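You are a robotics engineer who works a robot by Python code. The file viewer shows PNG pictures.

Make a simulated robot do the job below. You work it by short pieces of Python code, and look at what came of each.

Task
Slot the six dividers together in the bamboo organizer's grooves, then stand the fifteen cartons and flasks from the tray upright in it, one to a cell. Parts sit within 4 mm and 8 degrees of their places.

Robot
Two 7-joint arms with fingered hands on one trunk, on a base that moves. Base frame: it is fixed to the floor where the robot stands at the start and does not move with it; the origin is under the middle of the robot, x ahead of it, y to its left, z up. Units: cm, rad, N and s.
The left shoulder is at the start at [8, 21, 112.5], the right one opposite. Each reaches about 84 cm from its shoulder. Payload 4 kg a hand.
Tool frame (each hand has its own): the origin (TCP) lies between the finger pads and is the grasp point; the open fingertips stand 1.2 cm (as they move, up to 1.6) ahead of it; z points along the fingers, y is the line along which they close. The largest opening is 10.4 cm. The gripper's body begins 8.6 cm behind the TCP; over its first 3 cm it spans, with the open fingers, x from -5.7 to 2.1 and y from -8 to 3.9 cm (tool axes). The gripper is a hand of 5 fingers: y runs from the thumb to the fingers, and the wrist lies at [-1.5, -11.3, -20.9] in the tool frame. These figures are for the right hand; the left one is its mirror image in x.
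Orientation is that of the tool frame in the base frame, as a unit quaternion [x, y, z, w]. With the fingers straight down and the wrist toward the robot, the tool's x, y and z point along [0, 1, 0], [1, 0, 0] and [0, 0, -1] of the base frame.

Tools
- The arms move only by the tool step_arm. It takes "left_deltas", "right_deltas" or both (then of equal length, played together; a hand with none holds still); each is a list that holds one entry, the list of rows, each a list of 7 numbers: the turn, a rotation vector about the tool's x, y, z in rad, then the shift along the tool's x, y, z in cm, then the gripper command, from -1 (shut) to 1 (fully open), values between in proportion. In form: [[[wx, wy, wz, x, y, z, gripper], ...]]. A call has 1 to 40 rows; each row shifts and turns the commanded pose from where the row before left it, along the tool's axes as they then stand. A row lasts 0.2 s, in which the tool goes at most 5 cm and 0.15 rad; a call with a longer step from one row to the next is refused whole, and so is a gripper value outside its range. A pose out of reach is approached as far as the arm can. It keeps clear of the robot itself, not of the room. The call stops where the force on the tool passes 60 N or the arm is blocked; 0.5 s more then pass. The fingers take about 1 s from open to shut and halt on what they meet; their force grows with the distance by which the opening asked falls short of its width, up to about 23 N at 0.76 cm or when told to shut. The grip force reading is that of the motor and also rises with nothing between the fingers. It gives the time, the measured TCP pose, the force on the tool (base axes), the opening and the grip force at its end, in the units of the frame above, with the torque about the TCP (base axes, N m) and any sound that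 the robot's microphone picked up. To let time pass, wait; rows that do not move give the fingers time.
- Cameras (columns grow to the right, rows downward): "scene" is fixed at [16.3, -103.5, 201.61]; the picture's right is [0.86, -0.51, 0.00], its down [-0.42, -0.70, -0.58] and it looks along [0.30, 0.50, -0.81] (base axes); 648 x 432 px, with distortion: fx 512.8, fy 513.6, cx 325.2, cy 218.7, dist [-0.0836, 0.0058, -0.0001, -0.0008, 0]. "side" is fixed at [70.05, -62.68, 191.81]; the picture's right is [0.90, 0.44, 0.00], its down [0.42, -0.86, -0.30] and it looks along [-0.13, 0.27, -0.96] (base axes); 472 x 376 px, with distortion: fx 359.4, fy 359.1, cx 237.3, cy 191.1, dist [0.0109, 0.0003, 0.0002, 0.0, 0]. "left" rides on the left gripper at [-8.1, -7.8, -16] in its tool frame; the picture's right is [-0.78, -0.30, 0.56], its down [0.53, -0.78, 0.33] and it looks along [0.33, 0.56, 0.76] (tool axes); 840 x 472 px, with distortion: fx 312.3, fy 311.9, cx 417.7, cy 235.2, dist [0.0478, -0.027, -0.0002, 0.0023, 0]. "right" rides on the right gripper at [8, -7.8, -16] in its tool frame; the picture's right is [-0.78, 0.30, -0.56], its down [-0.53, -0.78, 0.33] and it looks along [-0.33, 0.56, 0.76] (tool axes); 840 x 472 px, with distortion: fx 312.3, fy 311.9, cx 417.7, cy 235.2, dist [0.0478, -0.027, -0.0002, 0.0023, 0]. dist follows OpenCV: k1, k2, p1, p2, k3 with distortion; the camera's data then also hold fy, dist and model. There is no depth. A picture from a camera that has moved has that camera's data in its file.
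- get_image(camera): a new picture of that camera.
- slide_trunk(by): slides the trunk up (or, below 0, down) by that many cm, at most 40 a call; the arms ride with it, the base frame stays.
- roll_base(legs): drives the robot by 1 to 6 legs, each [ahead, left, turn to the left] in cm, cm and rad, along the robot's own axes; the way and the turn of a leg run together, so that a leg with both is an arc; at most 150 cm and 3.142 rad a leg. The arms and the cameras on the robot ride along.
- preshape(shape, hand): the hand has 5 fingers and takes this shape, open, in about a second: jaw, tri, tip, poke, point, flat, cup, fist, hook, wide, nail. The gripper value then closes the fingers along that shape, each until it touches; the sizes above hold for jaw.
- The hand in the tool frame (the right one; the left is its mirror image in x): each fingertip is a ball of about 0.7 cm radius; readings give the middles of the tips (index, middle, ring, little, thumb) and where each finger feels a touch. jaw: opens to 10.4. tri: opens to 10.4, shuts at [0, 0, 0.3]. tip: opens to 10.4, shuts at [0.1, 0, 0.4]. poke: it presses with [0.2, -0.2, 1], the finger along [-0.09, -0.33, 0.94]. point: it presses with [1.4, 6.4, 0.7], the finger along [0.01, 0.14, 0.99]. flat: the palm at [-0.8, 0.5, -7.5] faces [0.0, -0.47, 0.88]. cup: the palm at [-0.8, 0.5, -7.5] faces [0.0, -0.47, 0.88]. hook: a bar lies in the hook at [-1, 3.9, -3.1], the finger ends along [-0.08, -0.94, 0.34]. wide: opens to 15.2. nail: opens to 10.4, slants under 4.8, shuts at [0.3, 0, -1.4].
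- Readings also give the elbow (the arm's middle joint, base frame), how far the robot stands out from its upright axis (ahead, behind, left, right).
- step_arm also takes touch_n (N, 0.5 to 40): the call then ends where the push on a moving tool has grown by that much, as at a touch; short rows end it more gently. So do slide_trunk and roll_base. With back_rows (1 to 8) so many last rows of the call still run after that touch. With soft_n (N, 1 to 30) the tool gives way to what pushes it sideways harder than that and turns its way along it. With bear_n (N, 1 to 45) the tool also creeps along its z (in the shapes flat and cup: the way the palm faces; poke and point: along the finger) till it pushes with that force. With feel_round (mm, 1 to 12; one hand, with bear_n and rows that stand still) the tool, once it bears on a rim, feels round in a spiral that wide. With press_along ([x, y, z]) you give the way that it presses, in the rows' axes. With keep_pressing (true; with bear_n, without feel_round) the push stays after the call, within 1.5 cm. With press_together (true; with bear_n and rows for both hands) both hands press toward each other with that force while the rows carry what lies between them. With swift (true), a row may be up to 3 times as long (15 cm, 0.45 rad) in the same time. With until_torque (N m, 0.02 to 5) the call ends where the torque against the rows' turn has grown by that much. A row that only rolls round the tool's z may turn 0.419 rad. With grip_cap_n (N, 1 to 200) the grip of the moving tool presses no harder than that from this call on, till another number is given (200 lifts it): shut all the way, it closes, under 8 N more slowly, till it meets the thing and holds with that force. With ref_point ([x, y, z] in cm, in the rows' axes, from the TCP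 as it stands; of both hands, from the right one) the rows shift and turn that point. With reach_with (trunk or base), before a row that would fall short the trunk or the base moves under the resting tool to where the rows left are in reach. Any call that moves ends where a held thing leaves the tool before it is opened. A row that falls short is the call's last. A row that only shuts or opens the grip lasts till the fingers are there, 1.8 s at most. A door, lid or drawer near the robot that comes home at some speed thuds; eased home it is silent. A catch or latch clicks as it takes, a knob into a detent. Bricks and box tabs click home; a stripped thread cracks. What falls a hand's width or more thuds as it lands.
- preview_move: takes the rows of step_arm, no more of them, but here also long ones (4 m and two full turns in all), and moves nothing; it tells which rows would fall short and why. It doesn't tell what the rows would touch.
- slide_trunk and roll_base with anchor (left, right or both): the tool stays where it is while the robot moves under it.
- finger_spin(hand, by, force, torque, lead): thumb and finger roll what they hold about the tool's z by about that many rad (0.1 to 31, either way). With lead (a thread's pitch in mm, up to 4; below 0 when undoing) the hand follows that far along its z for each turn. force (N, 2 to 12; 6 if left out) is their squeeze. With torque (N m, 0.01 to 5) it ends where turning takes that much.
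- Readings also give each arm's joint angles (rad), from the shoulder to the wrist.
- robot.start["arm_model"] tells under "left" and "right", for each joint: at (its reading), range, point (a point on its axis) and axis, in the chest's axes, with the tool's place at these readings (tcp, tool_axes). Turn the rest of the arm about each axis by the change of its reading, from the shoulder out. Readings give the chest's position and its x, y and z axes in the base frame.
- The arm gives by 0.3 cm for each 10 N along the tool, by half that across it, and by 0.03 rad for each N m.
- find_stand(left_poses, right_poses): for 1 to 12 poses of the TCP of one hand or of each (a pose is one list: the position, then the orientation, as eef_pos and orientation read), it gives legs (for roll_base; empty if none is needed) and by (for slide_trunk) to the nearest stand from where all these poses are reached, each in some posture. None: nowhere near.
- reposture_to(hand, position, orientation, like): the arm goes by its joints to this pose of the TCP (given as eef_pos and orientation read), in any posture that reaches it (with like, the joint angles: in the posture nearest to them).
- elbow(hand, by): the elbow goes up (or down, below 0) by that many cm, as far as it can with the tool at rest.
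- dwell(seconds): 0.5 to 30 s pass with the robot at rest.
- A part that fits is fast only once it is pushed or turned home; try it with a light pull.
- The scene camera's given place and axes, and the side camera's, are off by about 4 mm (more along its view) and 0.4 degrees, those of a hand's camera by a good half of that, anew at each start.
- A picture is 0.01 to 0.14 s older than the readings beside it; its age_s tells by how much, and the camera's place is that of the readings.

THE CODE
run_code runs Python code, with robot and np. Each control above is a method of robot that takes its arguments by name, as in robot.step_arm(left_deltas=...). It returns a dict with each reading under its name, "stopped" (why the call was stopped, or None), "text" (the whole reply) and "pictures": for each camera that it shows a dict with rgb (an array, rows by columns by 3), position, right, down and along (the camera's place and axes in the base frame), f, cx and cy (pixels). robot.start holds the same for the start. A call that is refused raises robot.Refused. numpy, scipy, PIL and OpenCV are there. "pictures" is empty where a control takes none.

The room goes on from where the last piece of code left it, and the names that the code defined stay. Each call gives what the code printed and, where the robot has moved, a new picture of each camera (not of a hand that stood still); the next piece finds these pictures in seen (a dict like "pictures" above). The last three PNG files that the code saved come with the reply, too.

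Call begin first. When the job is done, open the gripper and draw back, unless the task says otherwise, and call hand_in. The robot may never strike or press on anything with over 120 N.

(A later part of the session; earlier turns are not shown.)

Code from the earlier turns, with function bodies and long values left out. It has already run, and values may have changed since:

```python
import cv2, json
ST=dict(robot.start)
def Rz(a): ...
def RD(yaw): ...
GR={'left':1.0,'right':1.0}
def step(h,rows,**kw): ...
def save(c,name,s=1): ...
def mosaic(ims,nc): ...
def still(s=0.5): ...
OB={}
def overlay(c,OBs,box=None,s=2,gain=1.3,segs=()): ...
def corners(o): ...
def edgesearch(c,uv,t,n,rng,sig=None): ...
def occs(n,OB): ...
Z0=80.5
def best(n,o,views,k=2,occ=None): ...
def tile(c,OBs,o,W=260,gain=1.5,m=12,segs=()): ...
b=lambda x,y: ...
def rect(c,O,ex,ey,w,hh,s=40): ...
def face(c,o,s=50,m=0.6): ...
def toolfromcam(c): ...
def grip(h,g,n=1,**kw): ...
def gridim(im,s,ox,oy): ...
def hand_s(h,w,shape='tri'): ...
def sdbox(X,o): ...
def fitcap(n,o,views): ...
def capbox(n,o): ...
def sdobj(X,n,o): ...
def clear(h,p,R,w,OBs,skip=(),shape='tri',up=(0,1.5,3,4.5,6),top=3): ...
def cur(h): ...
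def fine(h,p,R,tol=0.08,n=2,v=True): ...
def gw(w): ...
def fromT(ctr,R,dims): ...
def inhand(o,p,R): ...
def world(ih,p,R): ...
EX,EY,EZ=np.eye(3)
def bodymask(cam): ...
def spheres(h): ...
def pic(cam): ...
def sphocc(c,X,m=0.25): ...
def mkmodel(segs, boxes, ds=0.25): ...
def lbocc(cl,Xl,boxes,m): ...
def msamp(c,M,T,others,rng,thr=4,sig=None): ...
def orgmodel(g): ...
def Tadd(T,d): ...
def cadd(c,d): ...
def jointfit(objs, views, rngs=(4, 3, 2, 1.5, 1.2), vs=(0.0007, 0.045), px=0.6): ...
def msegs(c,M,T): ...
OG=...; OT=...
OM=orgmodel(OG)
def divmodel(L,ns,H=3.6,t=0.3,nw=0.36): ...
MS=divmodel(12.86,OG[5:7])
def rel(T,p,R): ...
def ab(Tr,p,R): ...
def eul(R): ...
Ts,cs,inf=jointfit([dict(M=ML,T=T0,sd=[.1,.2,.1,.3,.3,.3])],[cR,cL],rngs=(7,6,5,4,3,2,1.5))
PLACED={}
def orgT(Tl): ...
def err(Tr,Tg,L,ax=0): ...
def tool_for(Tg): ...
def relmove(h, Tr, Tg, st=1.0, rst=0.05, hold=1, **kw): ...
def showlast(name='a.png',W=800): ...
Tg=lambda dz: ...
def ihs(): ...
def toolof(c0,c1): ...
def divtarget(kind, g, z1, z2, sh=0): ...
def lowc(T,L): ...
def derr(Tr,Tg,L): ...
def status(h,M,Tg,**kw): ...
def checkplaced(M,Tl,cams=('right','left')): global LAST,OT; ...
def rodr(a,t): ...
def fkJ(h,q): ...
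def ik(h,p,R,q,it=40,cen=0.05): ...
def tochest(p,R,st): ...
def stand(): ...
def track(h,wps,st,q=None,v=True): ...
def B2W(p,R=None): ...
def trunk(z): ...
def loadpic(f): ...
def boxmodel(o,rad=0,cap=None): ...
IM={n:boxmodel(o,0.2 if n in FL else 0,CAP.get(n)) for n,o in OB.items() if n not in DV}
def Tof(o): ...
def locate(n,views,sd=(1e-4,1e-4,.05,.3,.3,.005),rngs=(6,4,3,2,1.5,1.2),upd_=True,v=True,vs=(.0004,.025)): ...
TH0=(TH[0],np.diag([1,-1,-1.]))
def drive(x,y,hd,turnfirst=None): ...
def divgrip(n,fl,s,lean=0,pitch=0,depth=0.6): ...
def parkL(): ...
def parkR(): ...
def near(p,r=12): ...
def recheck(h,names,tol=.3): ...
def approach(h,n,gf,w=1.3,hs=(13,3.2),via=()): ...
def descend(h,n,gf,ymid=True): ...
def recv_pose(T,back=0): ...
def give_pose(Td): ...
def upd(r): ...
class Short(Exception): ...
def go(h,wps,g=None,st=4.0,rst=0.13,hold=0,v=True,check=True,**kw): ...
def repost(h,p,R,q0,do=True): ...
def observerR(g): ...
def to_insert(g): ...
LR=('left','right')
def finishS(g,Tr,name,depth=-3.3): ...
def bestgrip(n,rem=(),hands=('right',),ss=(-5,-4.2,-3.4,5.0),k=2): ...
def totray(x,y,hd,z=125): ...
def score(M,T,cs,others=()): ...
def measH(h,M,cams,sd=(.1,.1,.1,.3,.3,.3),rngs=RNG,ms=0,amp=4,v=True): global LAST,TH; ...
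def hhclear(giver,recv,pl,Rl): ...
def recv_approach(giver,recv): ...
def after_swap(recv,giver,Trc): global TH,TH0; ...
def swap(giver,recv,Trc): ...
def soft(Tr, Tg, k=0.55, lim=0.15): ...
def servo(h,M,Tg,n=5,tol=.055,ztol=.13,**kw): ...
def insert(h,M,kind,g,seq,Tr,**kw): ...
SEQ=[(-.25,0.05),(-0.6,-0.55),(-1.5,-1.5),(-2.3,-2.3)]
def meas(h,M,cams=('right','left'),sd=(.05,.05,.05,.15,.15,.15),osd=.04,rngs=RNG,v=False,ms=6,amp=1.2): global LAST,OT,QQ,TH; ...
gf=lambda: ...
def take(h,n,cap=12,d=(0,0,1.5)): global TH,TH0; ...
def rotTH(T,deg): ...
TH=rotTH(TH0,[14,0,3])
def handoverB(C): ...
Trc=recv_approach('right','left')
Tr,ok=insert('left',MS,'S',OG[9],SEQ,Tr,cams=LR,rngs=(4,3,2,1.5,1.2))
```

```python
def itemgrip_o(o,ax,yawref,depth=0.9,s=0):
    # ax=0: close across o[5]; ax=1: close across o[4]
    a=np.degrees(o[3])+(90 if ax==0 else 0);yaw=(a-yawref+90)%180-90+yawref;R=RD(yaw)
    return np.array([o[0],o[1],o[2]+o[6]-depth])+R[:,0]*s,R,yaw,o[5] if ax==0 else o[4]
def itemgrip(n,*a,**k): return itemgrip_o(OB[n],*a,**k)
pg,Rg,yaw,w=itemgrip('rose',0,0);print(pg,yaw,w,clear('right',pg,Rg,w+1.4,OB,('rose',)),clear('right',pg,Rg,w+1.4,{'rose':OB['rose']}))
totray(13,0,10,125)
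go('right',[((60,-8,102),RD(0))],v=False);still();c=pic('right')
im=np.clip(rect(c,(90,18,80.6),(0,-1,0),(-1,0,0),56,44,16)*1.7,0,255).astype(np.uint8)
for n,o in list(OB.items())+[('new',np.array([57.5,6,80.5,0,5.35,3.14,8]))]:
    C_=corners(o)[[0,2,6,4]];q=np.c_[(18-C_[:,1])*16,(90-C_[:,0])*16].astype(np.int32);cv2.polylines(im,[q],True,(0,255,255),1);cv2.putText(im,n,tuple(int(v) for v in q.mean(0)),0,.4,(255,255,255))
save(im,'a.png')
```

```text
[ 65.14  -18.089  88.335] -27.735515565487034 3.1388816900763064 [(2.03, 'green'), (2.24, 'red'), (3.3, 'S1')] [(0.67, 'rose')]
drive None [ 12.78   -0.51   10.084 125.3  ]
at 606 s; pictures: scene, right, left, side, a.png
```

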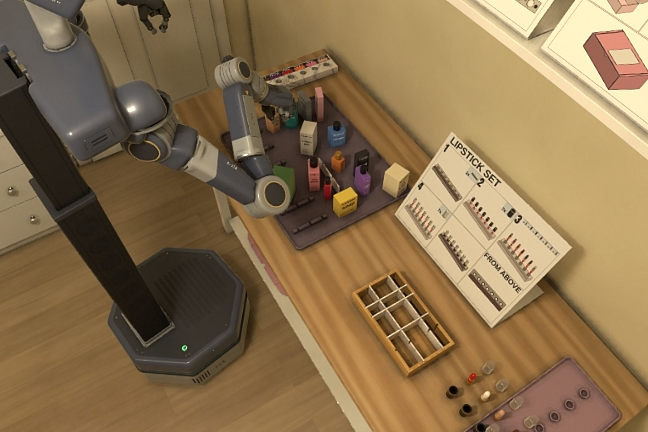

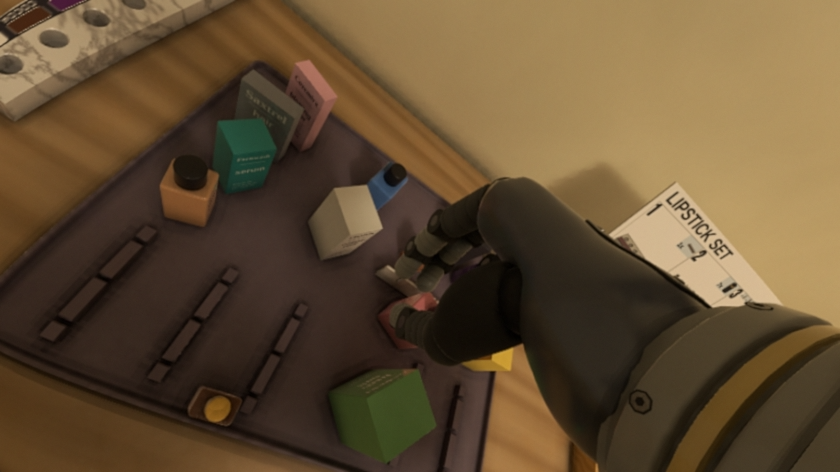

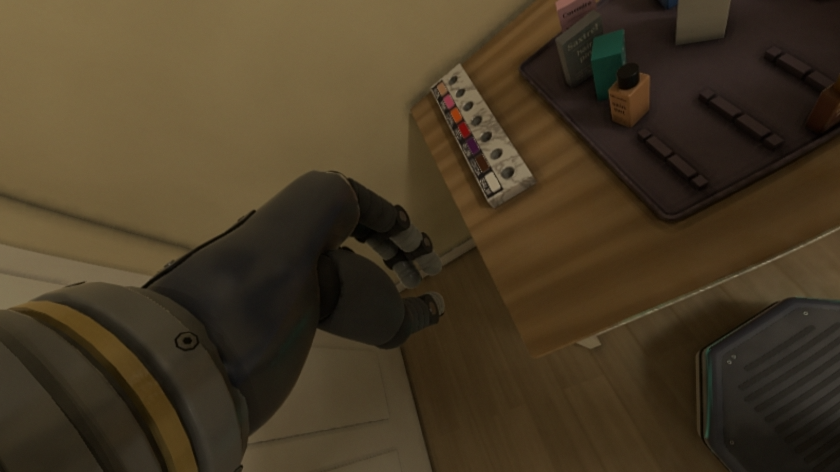

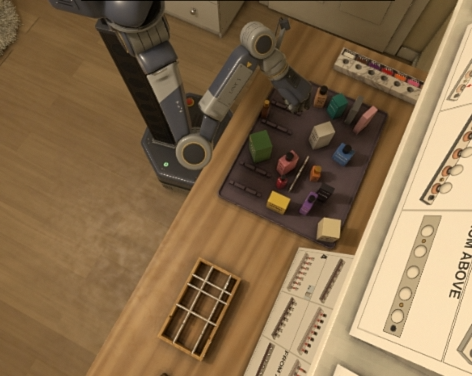

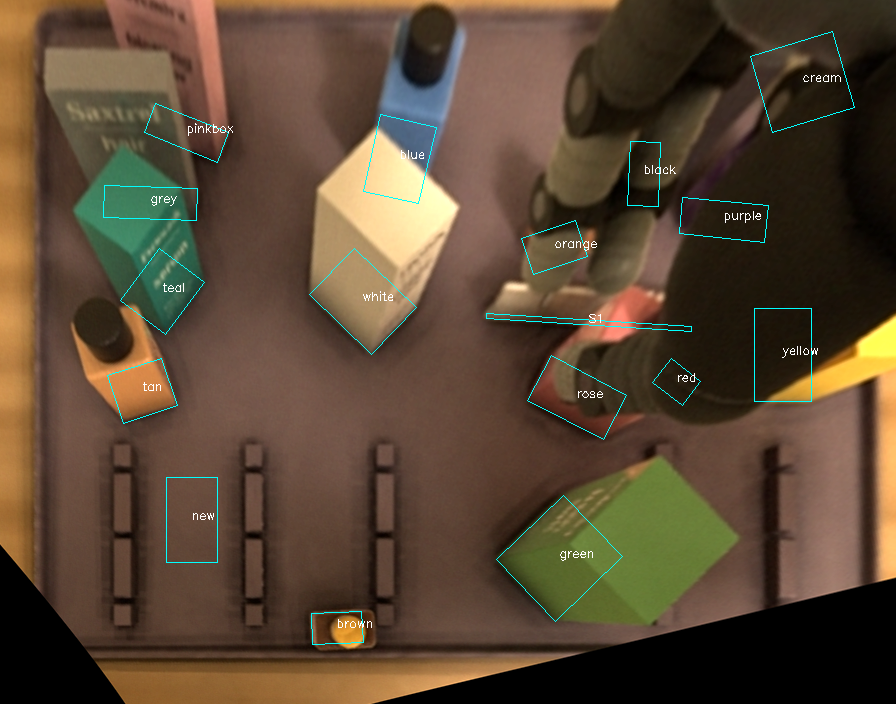

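```python
gf=lambda:itemgrip('rose',0,0)
approach('right','rose',gf,w=3.14+1.5,hs=(11,3.5))
descend('right','rose',gf)
c=pic('right');save(overlay(c,OB,(200,150,620,472),1.8),'a.png')
```

```text
right p=[ 65.12 -18.09  99.32] err=[ 0.02 -0.    0.02] [-0.2 -0.1  0.1] F=[0.1, -0.6, 0.0] w=4.55 q=[ 0.9  0.8 -1.2  1.9  0.3 -1.9  1.1] elb=[ 40. -36. 105.] stop=None
  recheck ['rose', 'red', 'orange', 'green', 'S1'] suspect: []
  rose: moved [-0.05  0.18  0.    0.48] n=109 q=0.2
  clear [(2.0, 'green'), (2.39, 'red'), (3.3, 'S1')]
fine right [ 65.06 -17.96  91.94] err [ 0.03  0.04 -0.1 ] [ 0.13 -0.15 -0.01]
  recheck ['rose', 'red', 'orange', 'green', 'S1'] suspect: []
  rose: moved [ 0.03 -0.21 -0.   -0.12] n=73 q=0.11
fine right [ 65.06 -18.01  88.24] err [ 0.06 -0.11  0.09] [-0.37 -0.08  0.4 ]
  tips [ 0.85  3.01  0.4  -0.88  3.06  0.4  -0.13 -3.07  0.3 ] stop None
  rose: moved [-0.06  0.23 -0.   -0.31] n=65 q=0.12
at 616 s; pictures: scene, right, side, a.png
```

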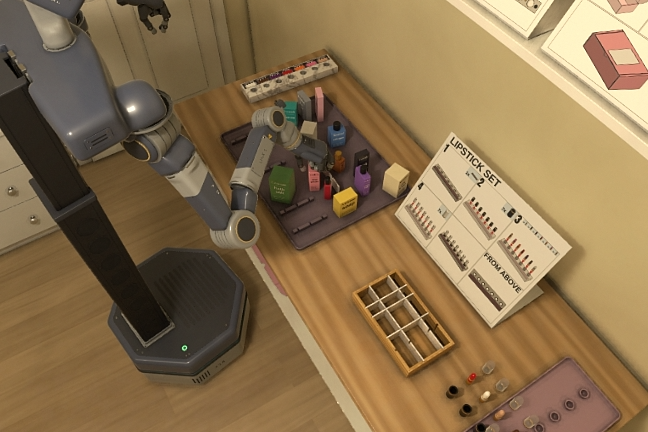

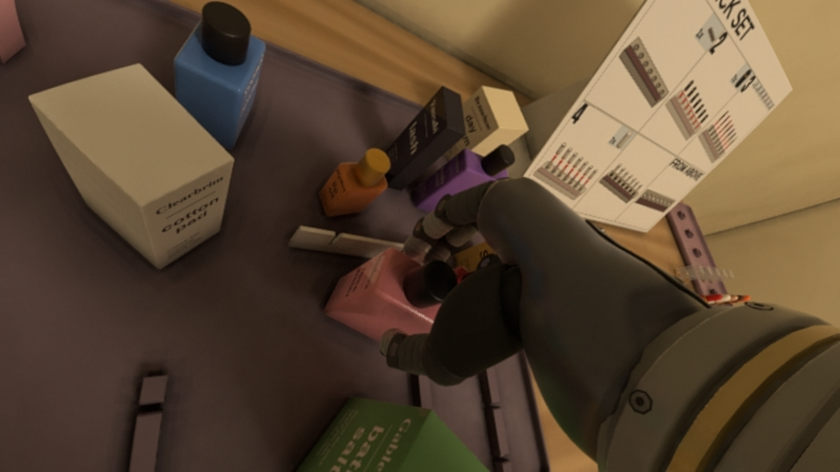

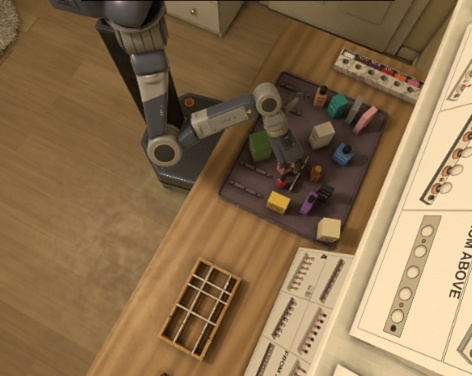

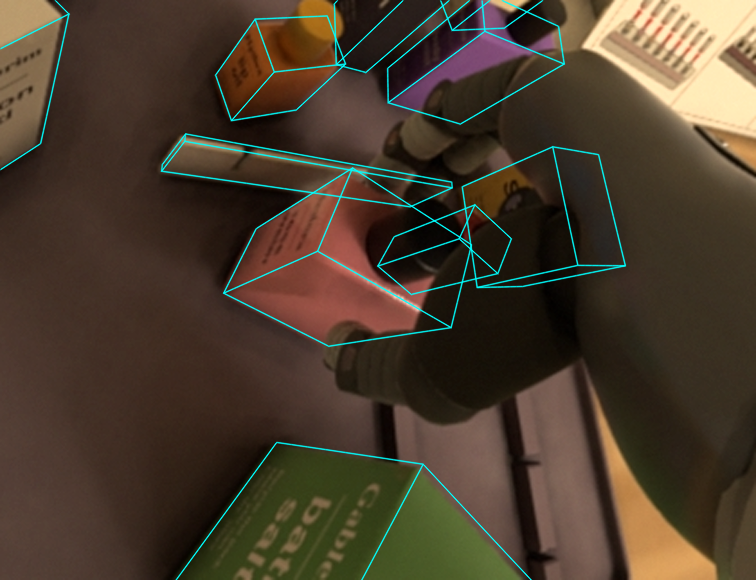

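```python
p,R=take('right','rose',cap=10);print(ST['right_mean force'],TH0[0]);showlast(W=500)
```

```text
grip [ 0.94  1.95  0.48 -0.83  1.96  0.44 -0.08 -2.19  0.29] 2.67 10.5 [[0.96, 1.54, 0.45], [-0.89, 1.51, 0.33], None, None, [0.04, -1.73, 0.33]]
in hand [ 0.02 -0.14  3.38] [-0.9  0.3 -0.5] {0: (70, 0.12)} score 50 [0.42 0.37 0.41 0.07 0.09 0.18]
[-0.16, 0.05, -1.29] [-0.085  0.122  3.369]
at 619 s; pictures: scene, right, side, a.png
```

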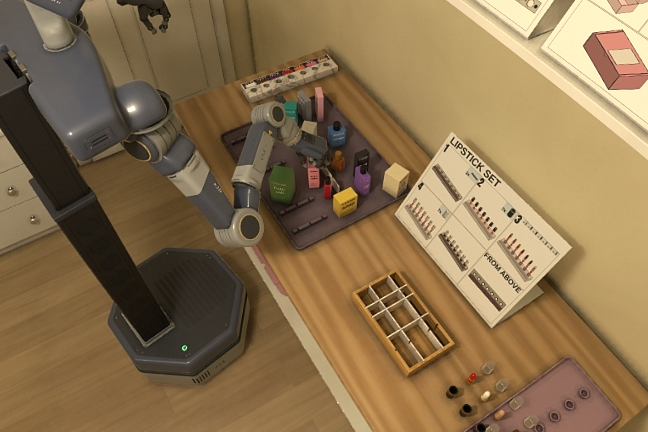

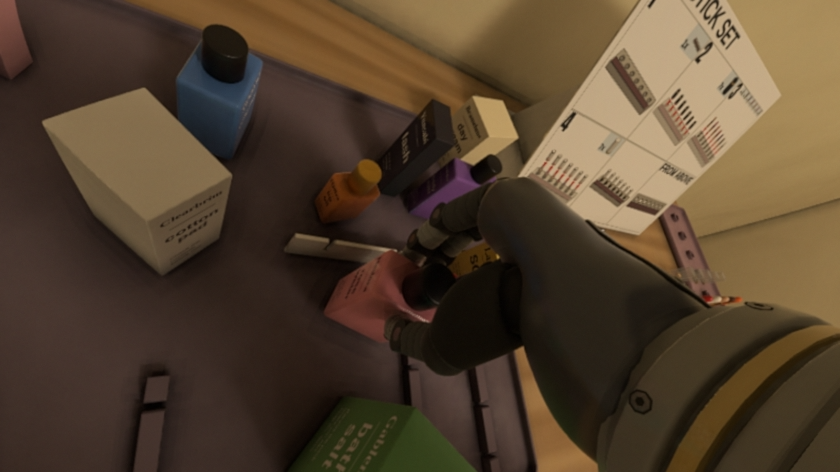

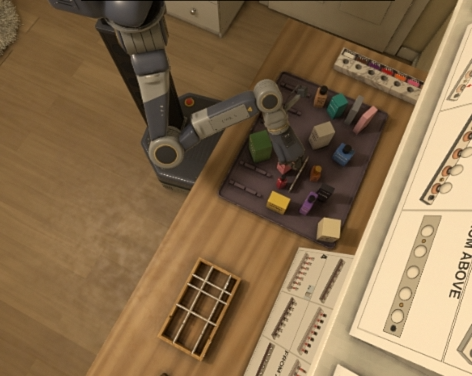

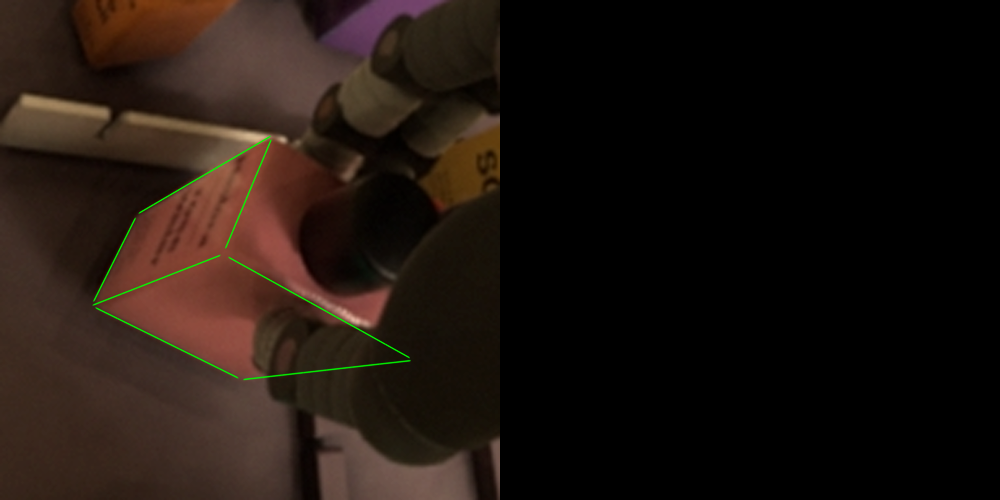

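```python
def hold_pose(ctr,Ro): R=Ro@TH[1].T;return np.array(ctr)-R@TH[0],R
o=OB.pop('rose');yaw_o=np.degrees(o[3])+27.7+80
go('right',[(p+[0,0,13],R)],st=2,v=False)
ctr=np.array([57.2,6.1,Z0+o[6]/2]);pp,Rp=hold_pose(ctr,Rz(yaw_o));print(clear('right',pp,Rp,4.6,OB))
go('right',[(pp+[0,0,13],Rp)],v=False);go('right',[(pp+[0,0,2.0],Rp)],st=2,v=False);still()
measH('right',IM['rose'],('right',),sd=(.02,.02,.02,.1,.1,.05),rngs=(4,3,2,1.5));pp,Rp=hold_pose(ctr,Rz(yaw_o))
go('right',[(pp+[0,0,0.6],Rp)],st=1,v=False)
r=go('right',[(pp+[0,0,-0.25],Rp)],st=.2,touch_n=2);still();print(ST['right_mean force'])
grip('right',gw(4.7),3);p,R=cur('right');go('right',[(p+[0,0,5],R)],st=1.2,v=False);go('right',[(p+[0,0,12],R)],v=False);still()
OB['rose']=np.array([ctr[0],ctr[1],Z0,np.radians(yaw_o),*o[4:7]]);locate('rose',[pic('right'),pic('left')])
gf=lambda:divgrip('S1',0,-3.4,6,-10)
approach('right','S1',gf,w=1.3,hs=(14,3.2))
```

```text
[(3.47, 'tan'), (5.98, 'brown'), (7.23, 'teal')]
in hand [ 0.03 -0.16  3.39] [-0.6 -0.2 -0.1] {0: (69, 0.09)} score 55 [0.23 0.23 0.38 0.05 0.05 0.05]
right p=[57.48  6.22 88.32] err=[-0.18  0.08 -0.32] [0.  0.3 0.1] F=[0.3, -0.4, -1.3] w=2.63 q=[ 0.6  0.8 -1.4  1.6  1.  -1.1 -0.4] elb=[ 43. -31. 104.] stop=stopped in row 4 (right hand): the force on the tool changed by as much as was asked; the commanded pose now lies on the row's line, as far along as the tool got
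[0.36, 0.23, -0.82]
  rose: moved [ 0.13  0.   -0.   -0.81] n=211 q=0.17
right p=[ 69.91 -21.81  97.49] err=[-0.25 -0.33  0.01] [ 0.2 -0.2 -0.2] F=[0.4, 0.4, 0.6] w=1.39 q=[ 0.9  1.  -1.2  1.7  0.5 -1.6  0.6] elb=[ 41. -39. 108.] stop=None
  recheck ['black', 'purple', 'red', 'orange', 'yellow', 'S1'] suspect: []
  S1: moved [ 0.03  0.06  0.   -0.02] n=140 q=0.31
  clear [(1.06, 'red'), (1.17, 'orange'), (1.43, 'purple')]
fine right [ 69.66 -22.1   86.7 ] err [ 0.04  0.02 -0.  ] [0.2  0.27 0.23]
  recheck ['black', 'purple', 'red', 'orange', 'yellow', 'S1'] suspect: []
  S1: moved [-0.06 -0.06  0.   -0.09] n=116 q=0.22
at 642 s; pictures: scene, right, side, a.png
```

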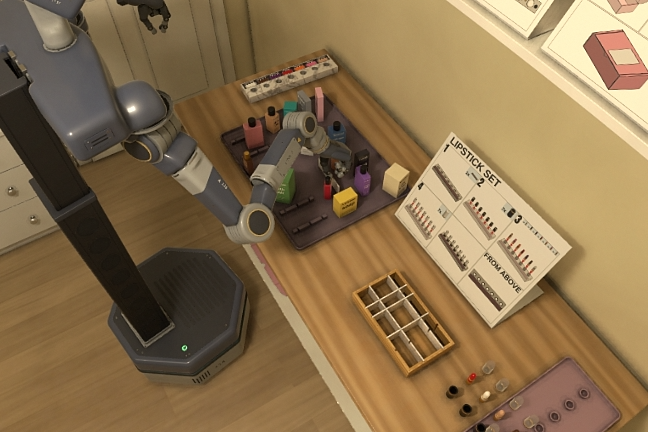

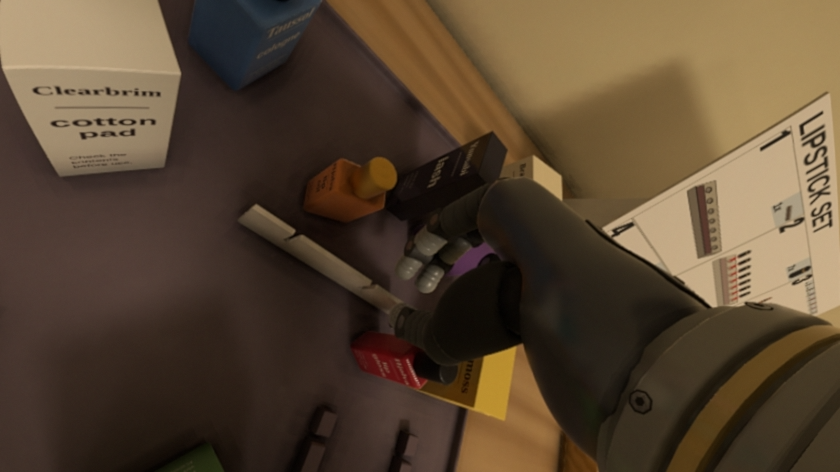

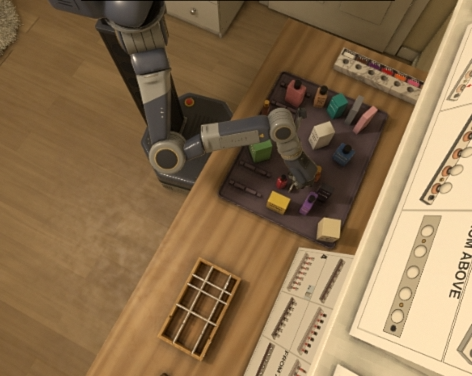

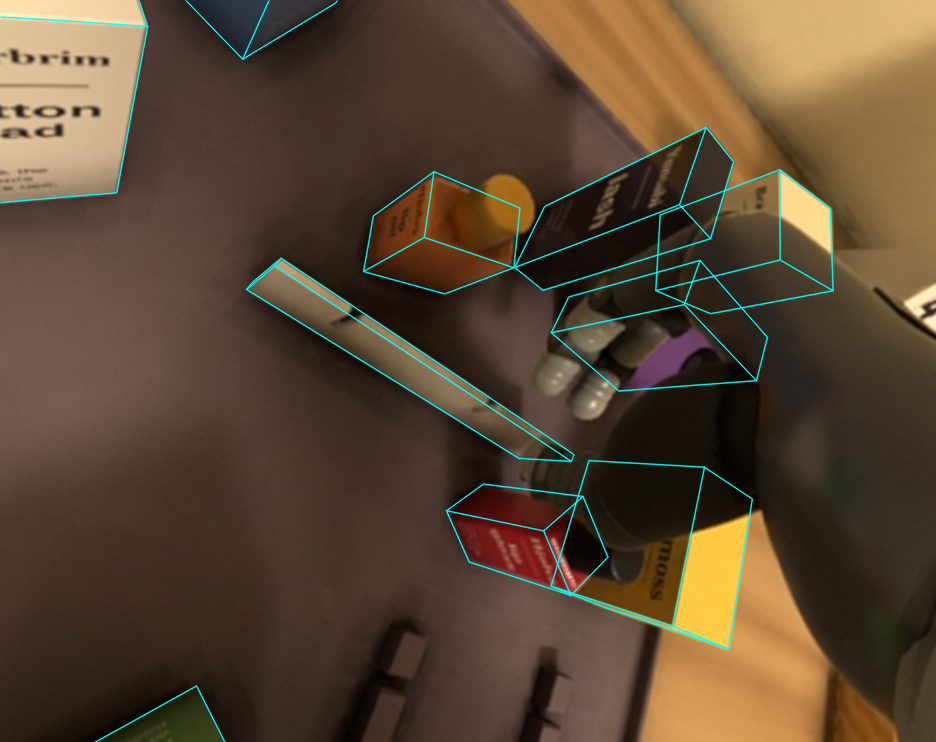

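```python
descend('right','S1',gf)
def take(h,n,cap=12,d=(0,0,1.5),guess=(0,0,0),amp=3,ms=20):
    global TH,TH0
    p,R=cur(h);TH0=rel(Tof(OB[n]),p,R);TH=rotTH(TH0,guess)
    grip(h,-1,4,grip_cap_n=cap);t=ST.get(h+'_touch');print('  grip',np.array(ST[h+'_fingertips'])[[0,1,4]].ravel(),ST[h+'_gripper_width'],ST[h+'_grip_force'],t and [x is not None for x in t])
    if not t or t[4] is None or t[0] is None: raise Short('no grip')
    r=go(h,[(p+d,R)],st=0.5,v=False);still();measH(h,IM[n],(h,),ms=ms,amp=amp)
    return p,R
p,R=take('right','S1',guess=(10,0,0));showlast(W=450)
go('right',[(p+[0,0,17],R)],st=1.5,v=False);still();del OB['S1'];recheck('right',near(p,14))
```

```text
fine right [ 69.62 -22.1   83.55] err [ 0.01 -0.05 -0.05] [0.22 0.17 0.22]
  tips [ 0.9   1.37  0.45 -0.84  1.32  0.35  0.01 -1.48  0.37] stop None
  S1: moved [-0.08  0.09  0.    0.01] n=108 q=0.22
  grip [ 0.82  0.63  0.41 -0.81  0.55  0.36 -0.02 -0.73  0.33] 0.01 11.9 [True, True, False, False, True]
in hand [3.52 0.05 0.67] [11.2  0.   1.8] {0: (102, 0.1)} score 97 [0.35 0.2  0.17 0.05 0.05 0.06]
  recheck ['black', 'purple', 'red', 'orange', 'yellow'] suspect: []
at 652 s; pictures: scene, right, side, a.png
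```

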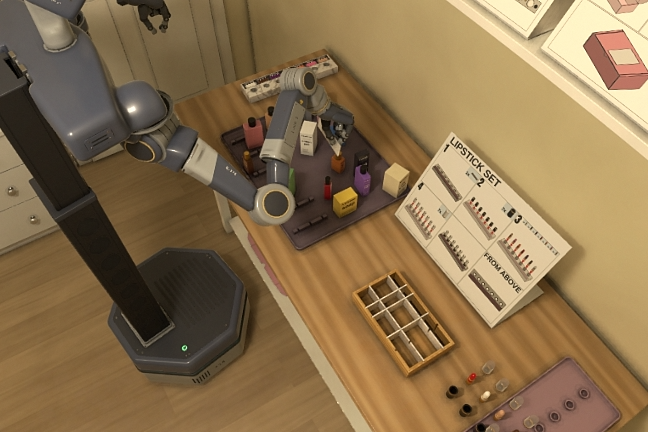

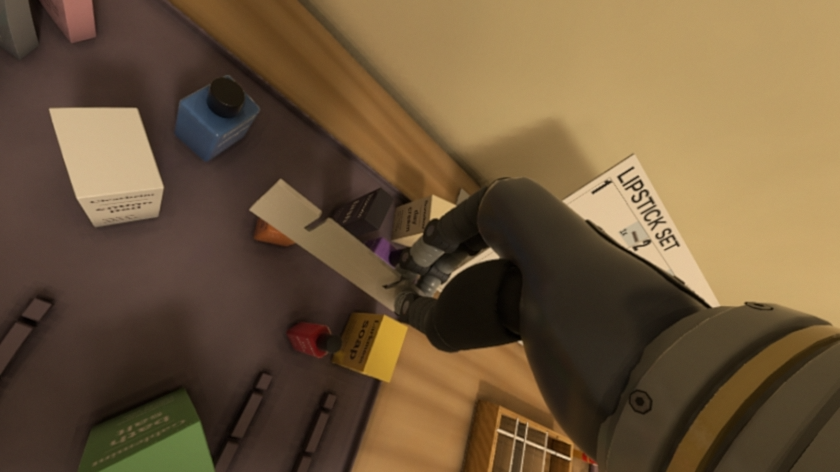

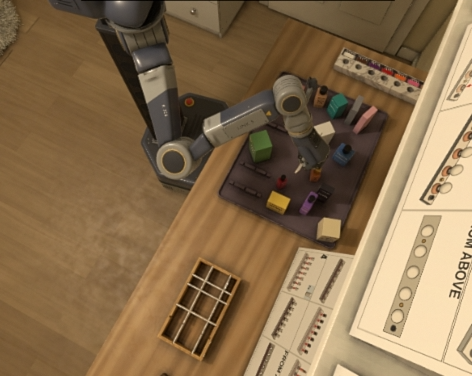

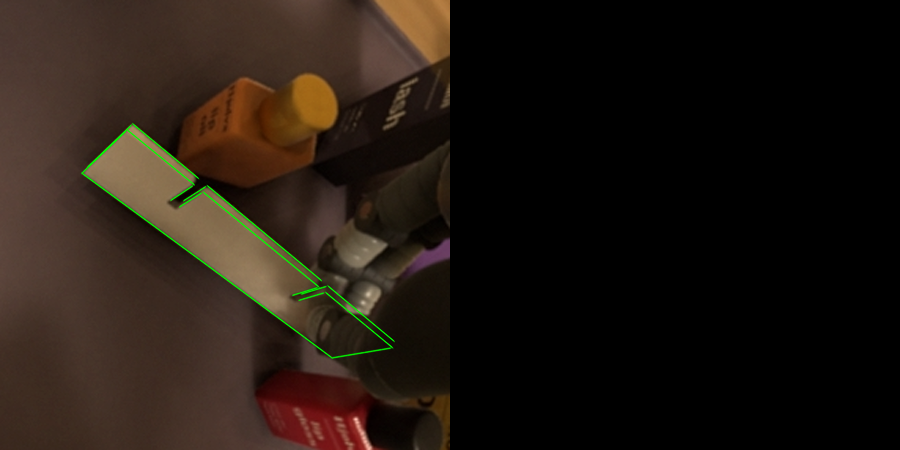

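```python
go('right',[(B2W((44,-16,108)),RD(stand()[2]+70))],v=False)
trunk(128);drive(13.5,-61,0)
handoverB([57,-52,110])
```

```text
trunk None 127.82
drive None [ 13.65  -61.45   -0.229 127.94 ]
right p=[ 60.37 -53.47 109.96] err=[-0.02  0.19  0.03] [ 0.1 -0.  -0. ] F=[0.3, -0.1, -0.2] w=0.01 q=[ 0.2  0.4 -0.7  1.1  2.7 -1.3 -2.1] elb=[ 31. -86.  99.] stop=None
left p=[ 55.99 -41.11 109.97] err=[0.21 0.31 0.03] [ 0.1  0.1 -0.1] F=[0.1, 0.2, -0.1] w=1.9 q=[ 1.4  1.2 -1.5  1.6  2.1 -1.5  1.8] elb=[ 26. -12. 117.] stop=None
in hand [ 3.46 -0.06  0.79] [ 9.6 -0.   0.2] {0: (103, 0.18), 1: (97, 0.21)} score 143 [0.16 0.16 0.31 0.04 0.06 0.04]
at 671 s; pictures: scene, right, left, side, a.png
```

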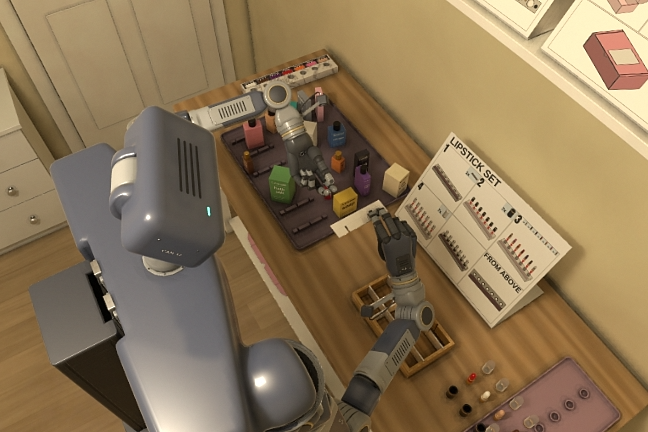

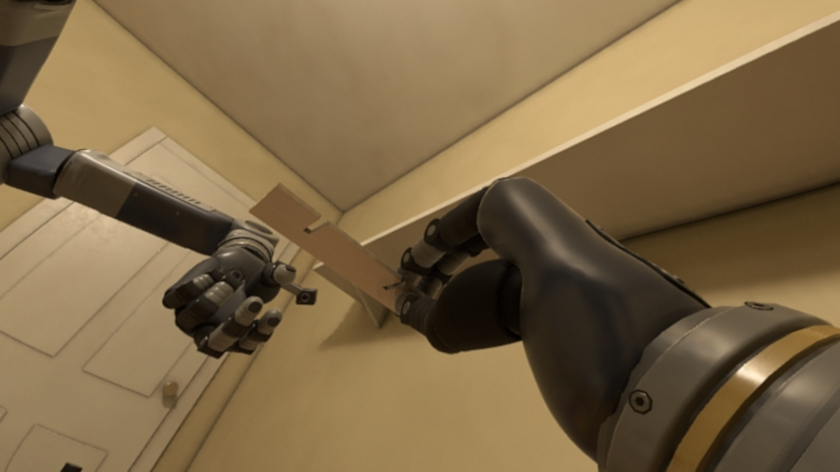

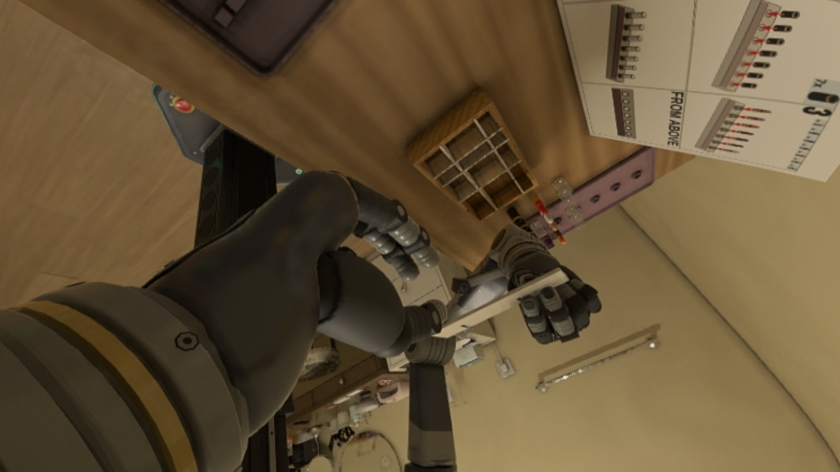

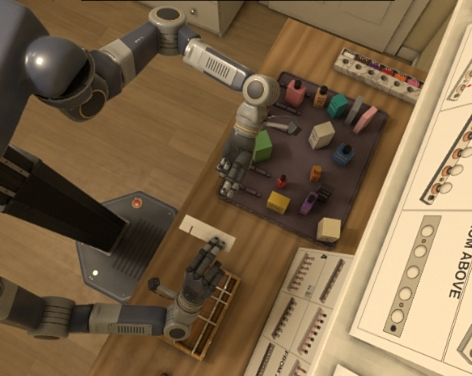

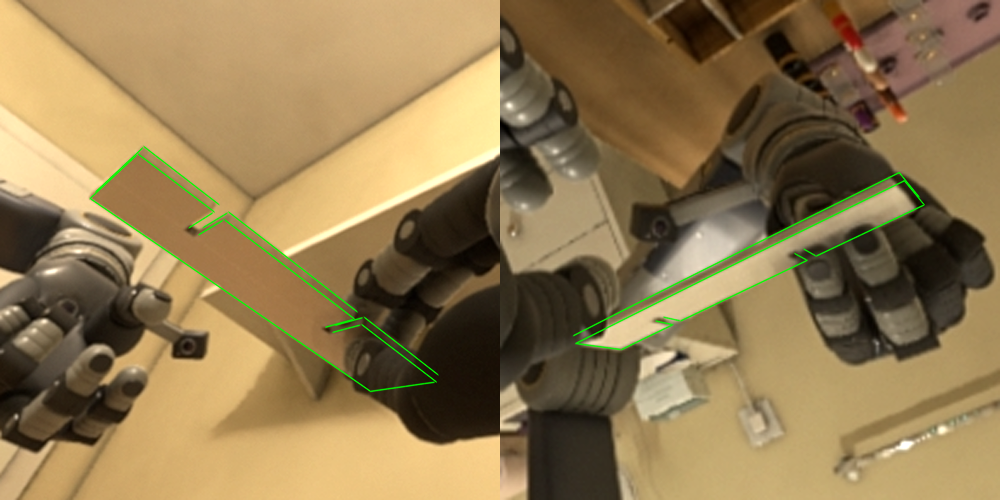

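```python
def gridmodel(gys,outer=0.8,zt=0.04,gxs=None):
    M=orgmodel(OG);segs=list(M['segs']);boxes=[tuple(b) for b in M['boxes']];t=0.3;Lx,Ly=OG[:2];gxs=OG[5:7] if gxs is None else gxs
    for ax,gs,cross,half in((0,gxs,OG[7:11],Ly/2),(1,gys,OG[5:7],Lx/2)):
        e=np.eye(3)[ax];d=np.eye(3)[1-ax];cuts=[-half]+[x for q in sorted(cross) for x in(q-.3,q+.3)]+[half]
        for g in gs:
            for s in(-1,1):
                for a,b in zip(cuts[::2],cuts[1::2]): segs.append(((g+s*t/2)*e+a*d+zt*EZ,(g+s*t/2)*e+b*d+zt*EZ,EZ,s*e,0))
            A=(g-t/2)*e-(half+.35)*d-3.55*EZ;B=(g+t/2)*e+(half+.35)*d+zt*EZ;boxes.append((A,B))
    if outer:
        for ax,half,oth in((0,Lx/2+outer,Ly/2+outer),(1,Ly/2+outer,Lx/2+outer)):
            e=np.eye(3)[ax];d=np.eye(3)[1-ax]
            for s in(-1,1): segs.append((s*half*e-oth*d,s*half*e+oth*d,EZ,s*e,1))
        B=np.array(boxes);B[:,0,:2]=np.maximum(B[:,0,:2],[-Lx/2-outer,-Ly/2-outer]);B[:,1,:2]=np.minimum(B[:,1,:2],[Lx/2+outer,Ly/2+outer]);boxes=B
    return mkmodel(segs,boxes,0.3)
OMe=OM;OM=gridmodel(OG[7:10]);PLACED0=dict(PLACED);PLACED.clear()
Trc=recv_approach('right','left');swap('right','left',Trc)
go('left',[((57,-42,108),RD(-10))],rst=.1,v=False)
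go('right',[((58,-68,108),RD(75)),((60,-82,104),RD(75))],v=False)
trunk(125)
def observerR(g): return (np.array([66,OT[0][1]+g-13.5,97.]),RD(75))
Tr=to_insert(OG[10])
cs,Ts,inf,M=LAST
save(mosaic([tile(c,{},fromT(OT[0]-[0,3,0],OT[1],[14,18,4]),W=700,gain=1.2,m=4,segs=msegs(c,M,Ts[1])+msegs(c,OM,OT)) for c in cs],2),'a.png')
```

```text
hand-hand 2.27
in hand [ 3.45 -0.08  0.76] [10.1 -0.2  0. ] {0: (104, 0.14), 1: (58, 0.3)} score 113 [0.17 0.21 0.34 0.03 0.05 0.04]
in hand [ 3.44 -0.08  0.72] [ 9.9 -0.6  0.2] {0: (99, 0.25), 1: (57, 0.23)} score 109 [0.18 0.21 0.33 0.03 0.05 0.04]
  divider in receiver [-1.27 -0.11  1.31] [-0.3  0.2 -0.4]
Traceback (most recent call last):
  File "code87", line 17, in <module>
    Trc=recv_approach('right','left');swap('right','left',Trc)
                                      ~~~~^^^^^^^^^^^^^^^^^^^^
  File "code71", line 7, in swap
    if np.abs(Trc[0]-[-.8,0,1.2]).max()>.45 or np.abs(eul(Trc[1])).max()>6: raise Short('divider not where expected')
                                                                            ^^^^^^^^^^^^^^^^^^^^^^^^^^^^^^^^^^^^^^^^^
Short: divider not where expected
at 675 s; pictures: scene, left, side
```

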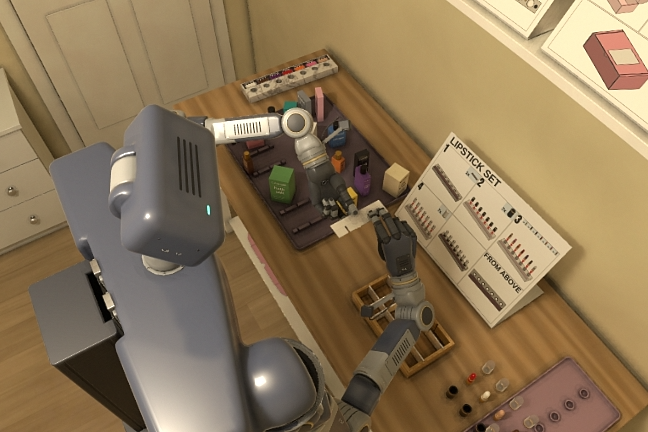

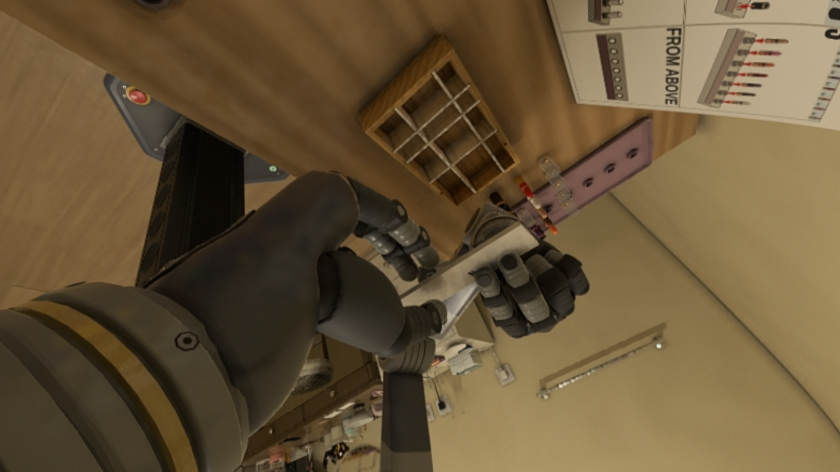

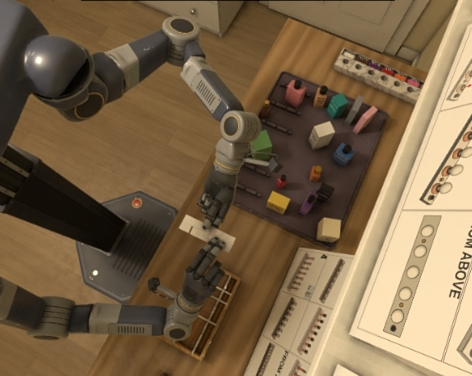

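```python
step('left',[[0,0,0,-.4,0,.05,GR['left']],[0,0,0,0,0,0,GR['left']]]);still()
measH('right',MS,('right','left'),sd=(.05,.05,.05,.15,.15,.15),ms=12,amp=2,rngs=(5,4,3,2,1.5,1.2))
Trc=rel(LAST[1][1],*toolof(pic('left'),LAST[0][1]));print(Trc[0],eul(Trc[1]))
swap('right','left',Trc)
go('left',[((57,-42,108),RD(-10))],rst=.1,v=False)
go('right',[((58,-68,108),RD(75)),((60,-82,104),RD(75))],v=False)
trunk(125)
def observerR(g): return (np.array([66,OT[0][1]+g-13.5,97.]),RD(75))
Tr=to_insert(OG[10])
cs,Ts,inf,M=LAST
save(mosaic([tile(c,{},fromT(OT[0]-[0,3,0],OT[1],[14,18,4]),W=700,gain=1.2,m=4,segs=msegs(c,M,Ts[1])+msegs(c,OM,OT)) for c in cs],2),'a.png')
```

```text
in hand [ 3.44 -0.08  0.75] [ 9.9 -0.4  0.2] {0: (95, 0.2), 1: (55, 0.26)} score 107 [0.18 0.23 0.37 0.03 0.05 0.04]
[-0.547 -0.156  1.154] [-0.257 -0.167 -0.367]
  grip [-0.91  0.54  0.39  0.9   0.62  0.3  -0.03 -0.82  0.17] 11.8 [0.24, -0.07, 0.02]
  giver 2.19 None
in hand [-0.25 -0.07  1.46] [ 3.1 -0.3  2.6] {0: (64, 0.16), 1: (125, 0.19)} score 131 [0.17 0.16 0.4  0.04 0.07 0.04]
trunk None 125.31
right p=[ 66.02 -88.11  97.07] err=[-0.02 -0.06 -0.07] [-0.2  0.1 -0.1] F=[-0.6, -0.6, 0.1] w=1.28 q=[ 0.9  1.  -1.   1.3  1.5 -1.6 -1.1] elb=[  36. -104.  109.] stop=None
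  rel [ 0.049 -6.112  9.919] org [ 60.63 -68.65  84.21] -0.49 {0: (380, 0.2), 1: (547, 0.28), 100: (66, 0.2), 101: (119, 0.21)}
 e+ [0.05 0.25 1.11] e- [0.05 0.21 1.16] z [1.41 1.66] lean -0.2 q 0.2
 e+ [-0.01  0.04 -0.02] e- [-0.01 -0.01 -0.06] z [0.28 0.44] lean -0.1 q 0.18
at 703 s; pictures: scene, right, left, side, a.png
```

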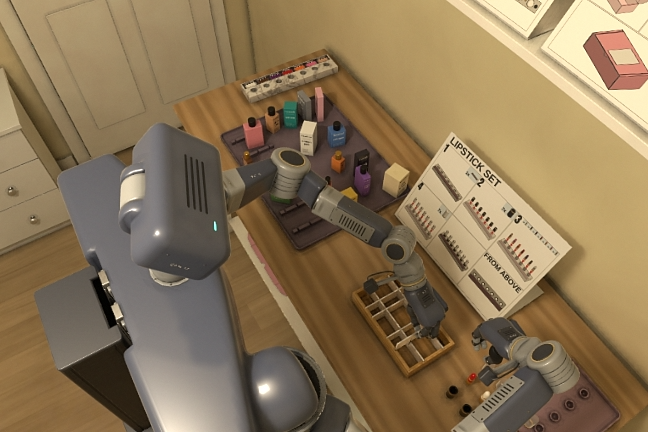

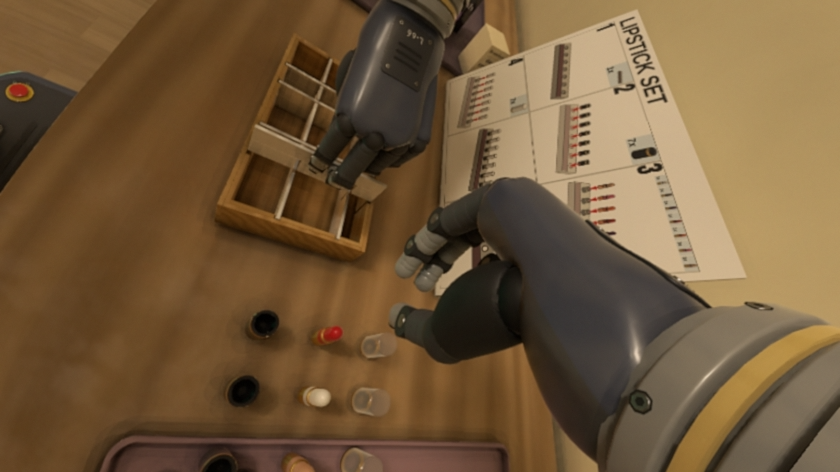

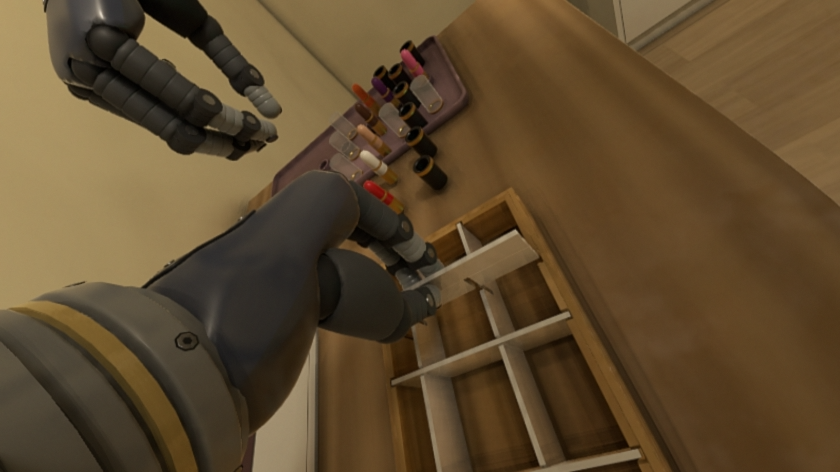

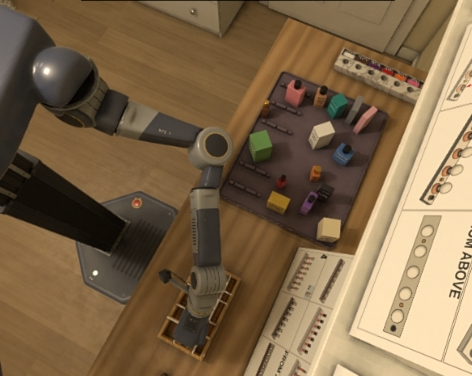

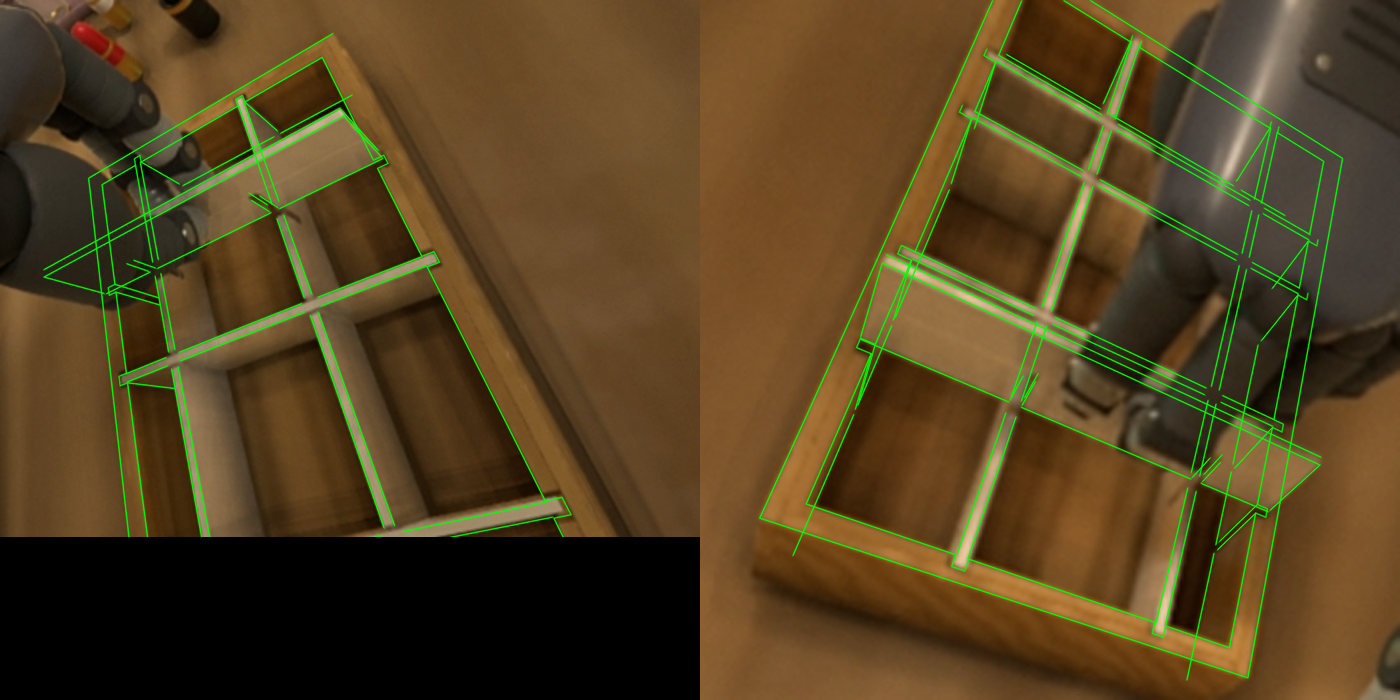

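```python
Tr,ok=insert('left',MS,'S',OG[10],SEQ,Tr,cams=LR,rngs=(4,3,2,1.5,1.2));print(ok)
if ok: finishS(OG[10],Tr,'S1',-3.2)
showlast(W=450)
```

```text
e+ [ 0.04 -0.02  0.05] e- [ 0.03 -0.05  0.02] z [-0.2   0.07] lean 0.3 F [-0.08, -0.1, 0.27] T [-0.01, 0.02, 0.04] q 0.18
 e+ [ 0.02  0.02 -0.03] e- [0.02 0.   0.02] z [-0.63 -0.53] lean 0.9 F [0.21, -0.32, -0.19] T [0.02, -0.03, -0.05] q 0.24
 e+ [-0.01 -0.02  0.07] e- [-0.01 -0.04  0.05] z [-1.43 -1.45] lean -0.7 F [0.09, 0.21, -0.31] T [0.01, 0.02, -0.01] q 0.29
 e+ [-0.03  0.04  0.06] e- [-0.03 -0.   -0.05] z [-2.24 -2.35] lean 0.2 F [-0.04, -0.38, 0.39] T [-0.02, 0.02, -0.08] q 0.23
True
None [0.07, 0.25, -0.85]
0.95 [-0.25, 0.19, -0.13]
placed: d [ 0.   -0.04  0.06] rot [ 0.2 -0.2 -0. ] org [ 60.64 -68.66  84.24] -0.52 {0: (773, 0.2), 1: (553, 0.18), 100: (70, 0.14), 101: (72, 0.11)}
at 717 s; pictures: scene, left, side, a.png
```

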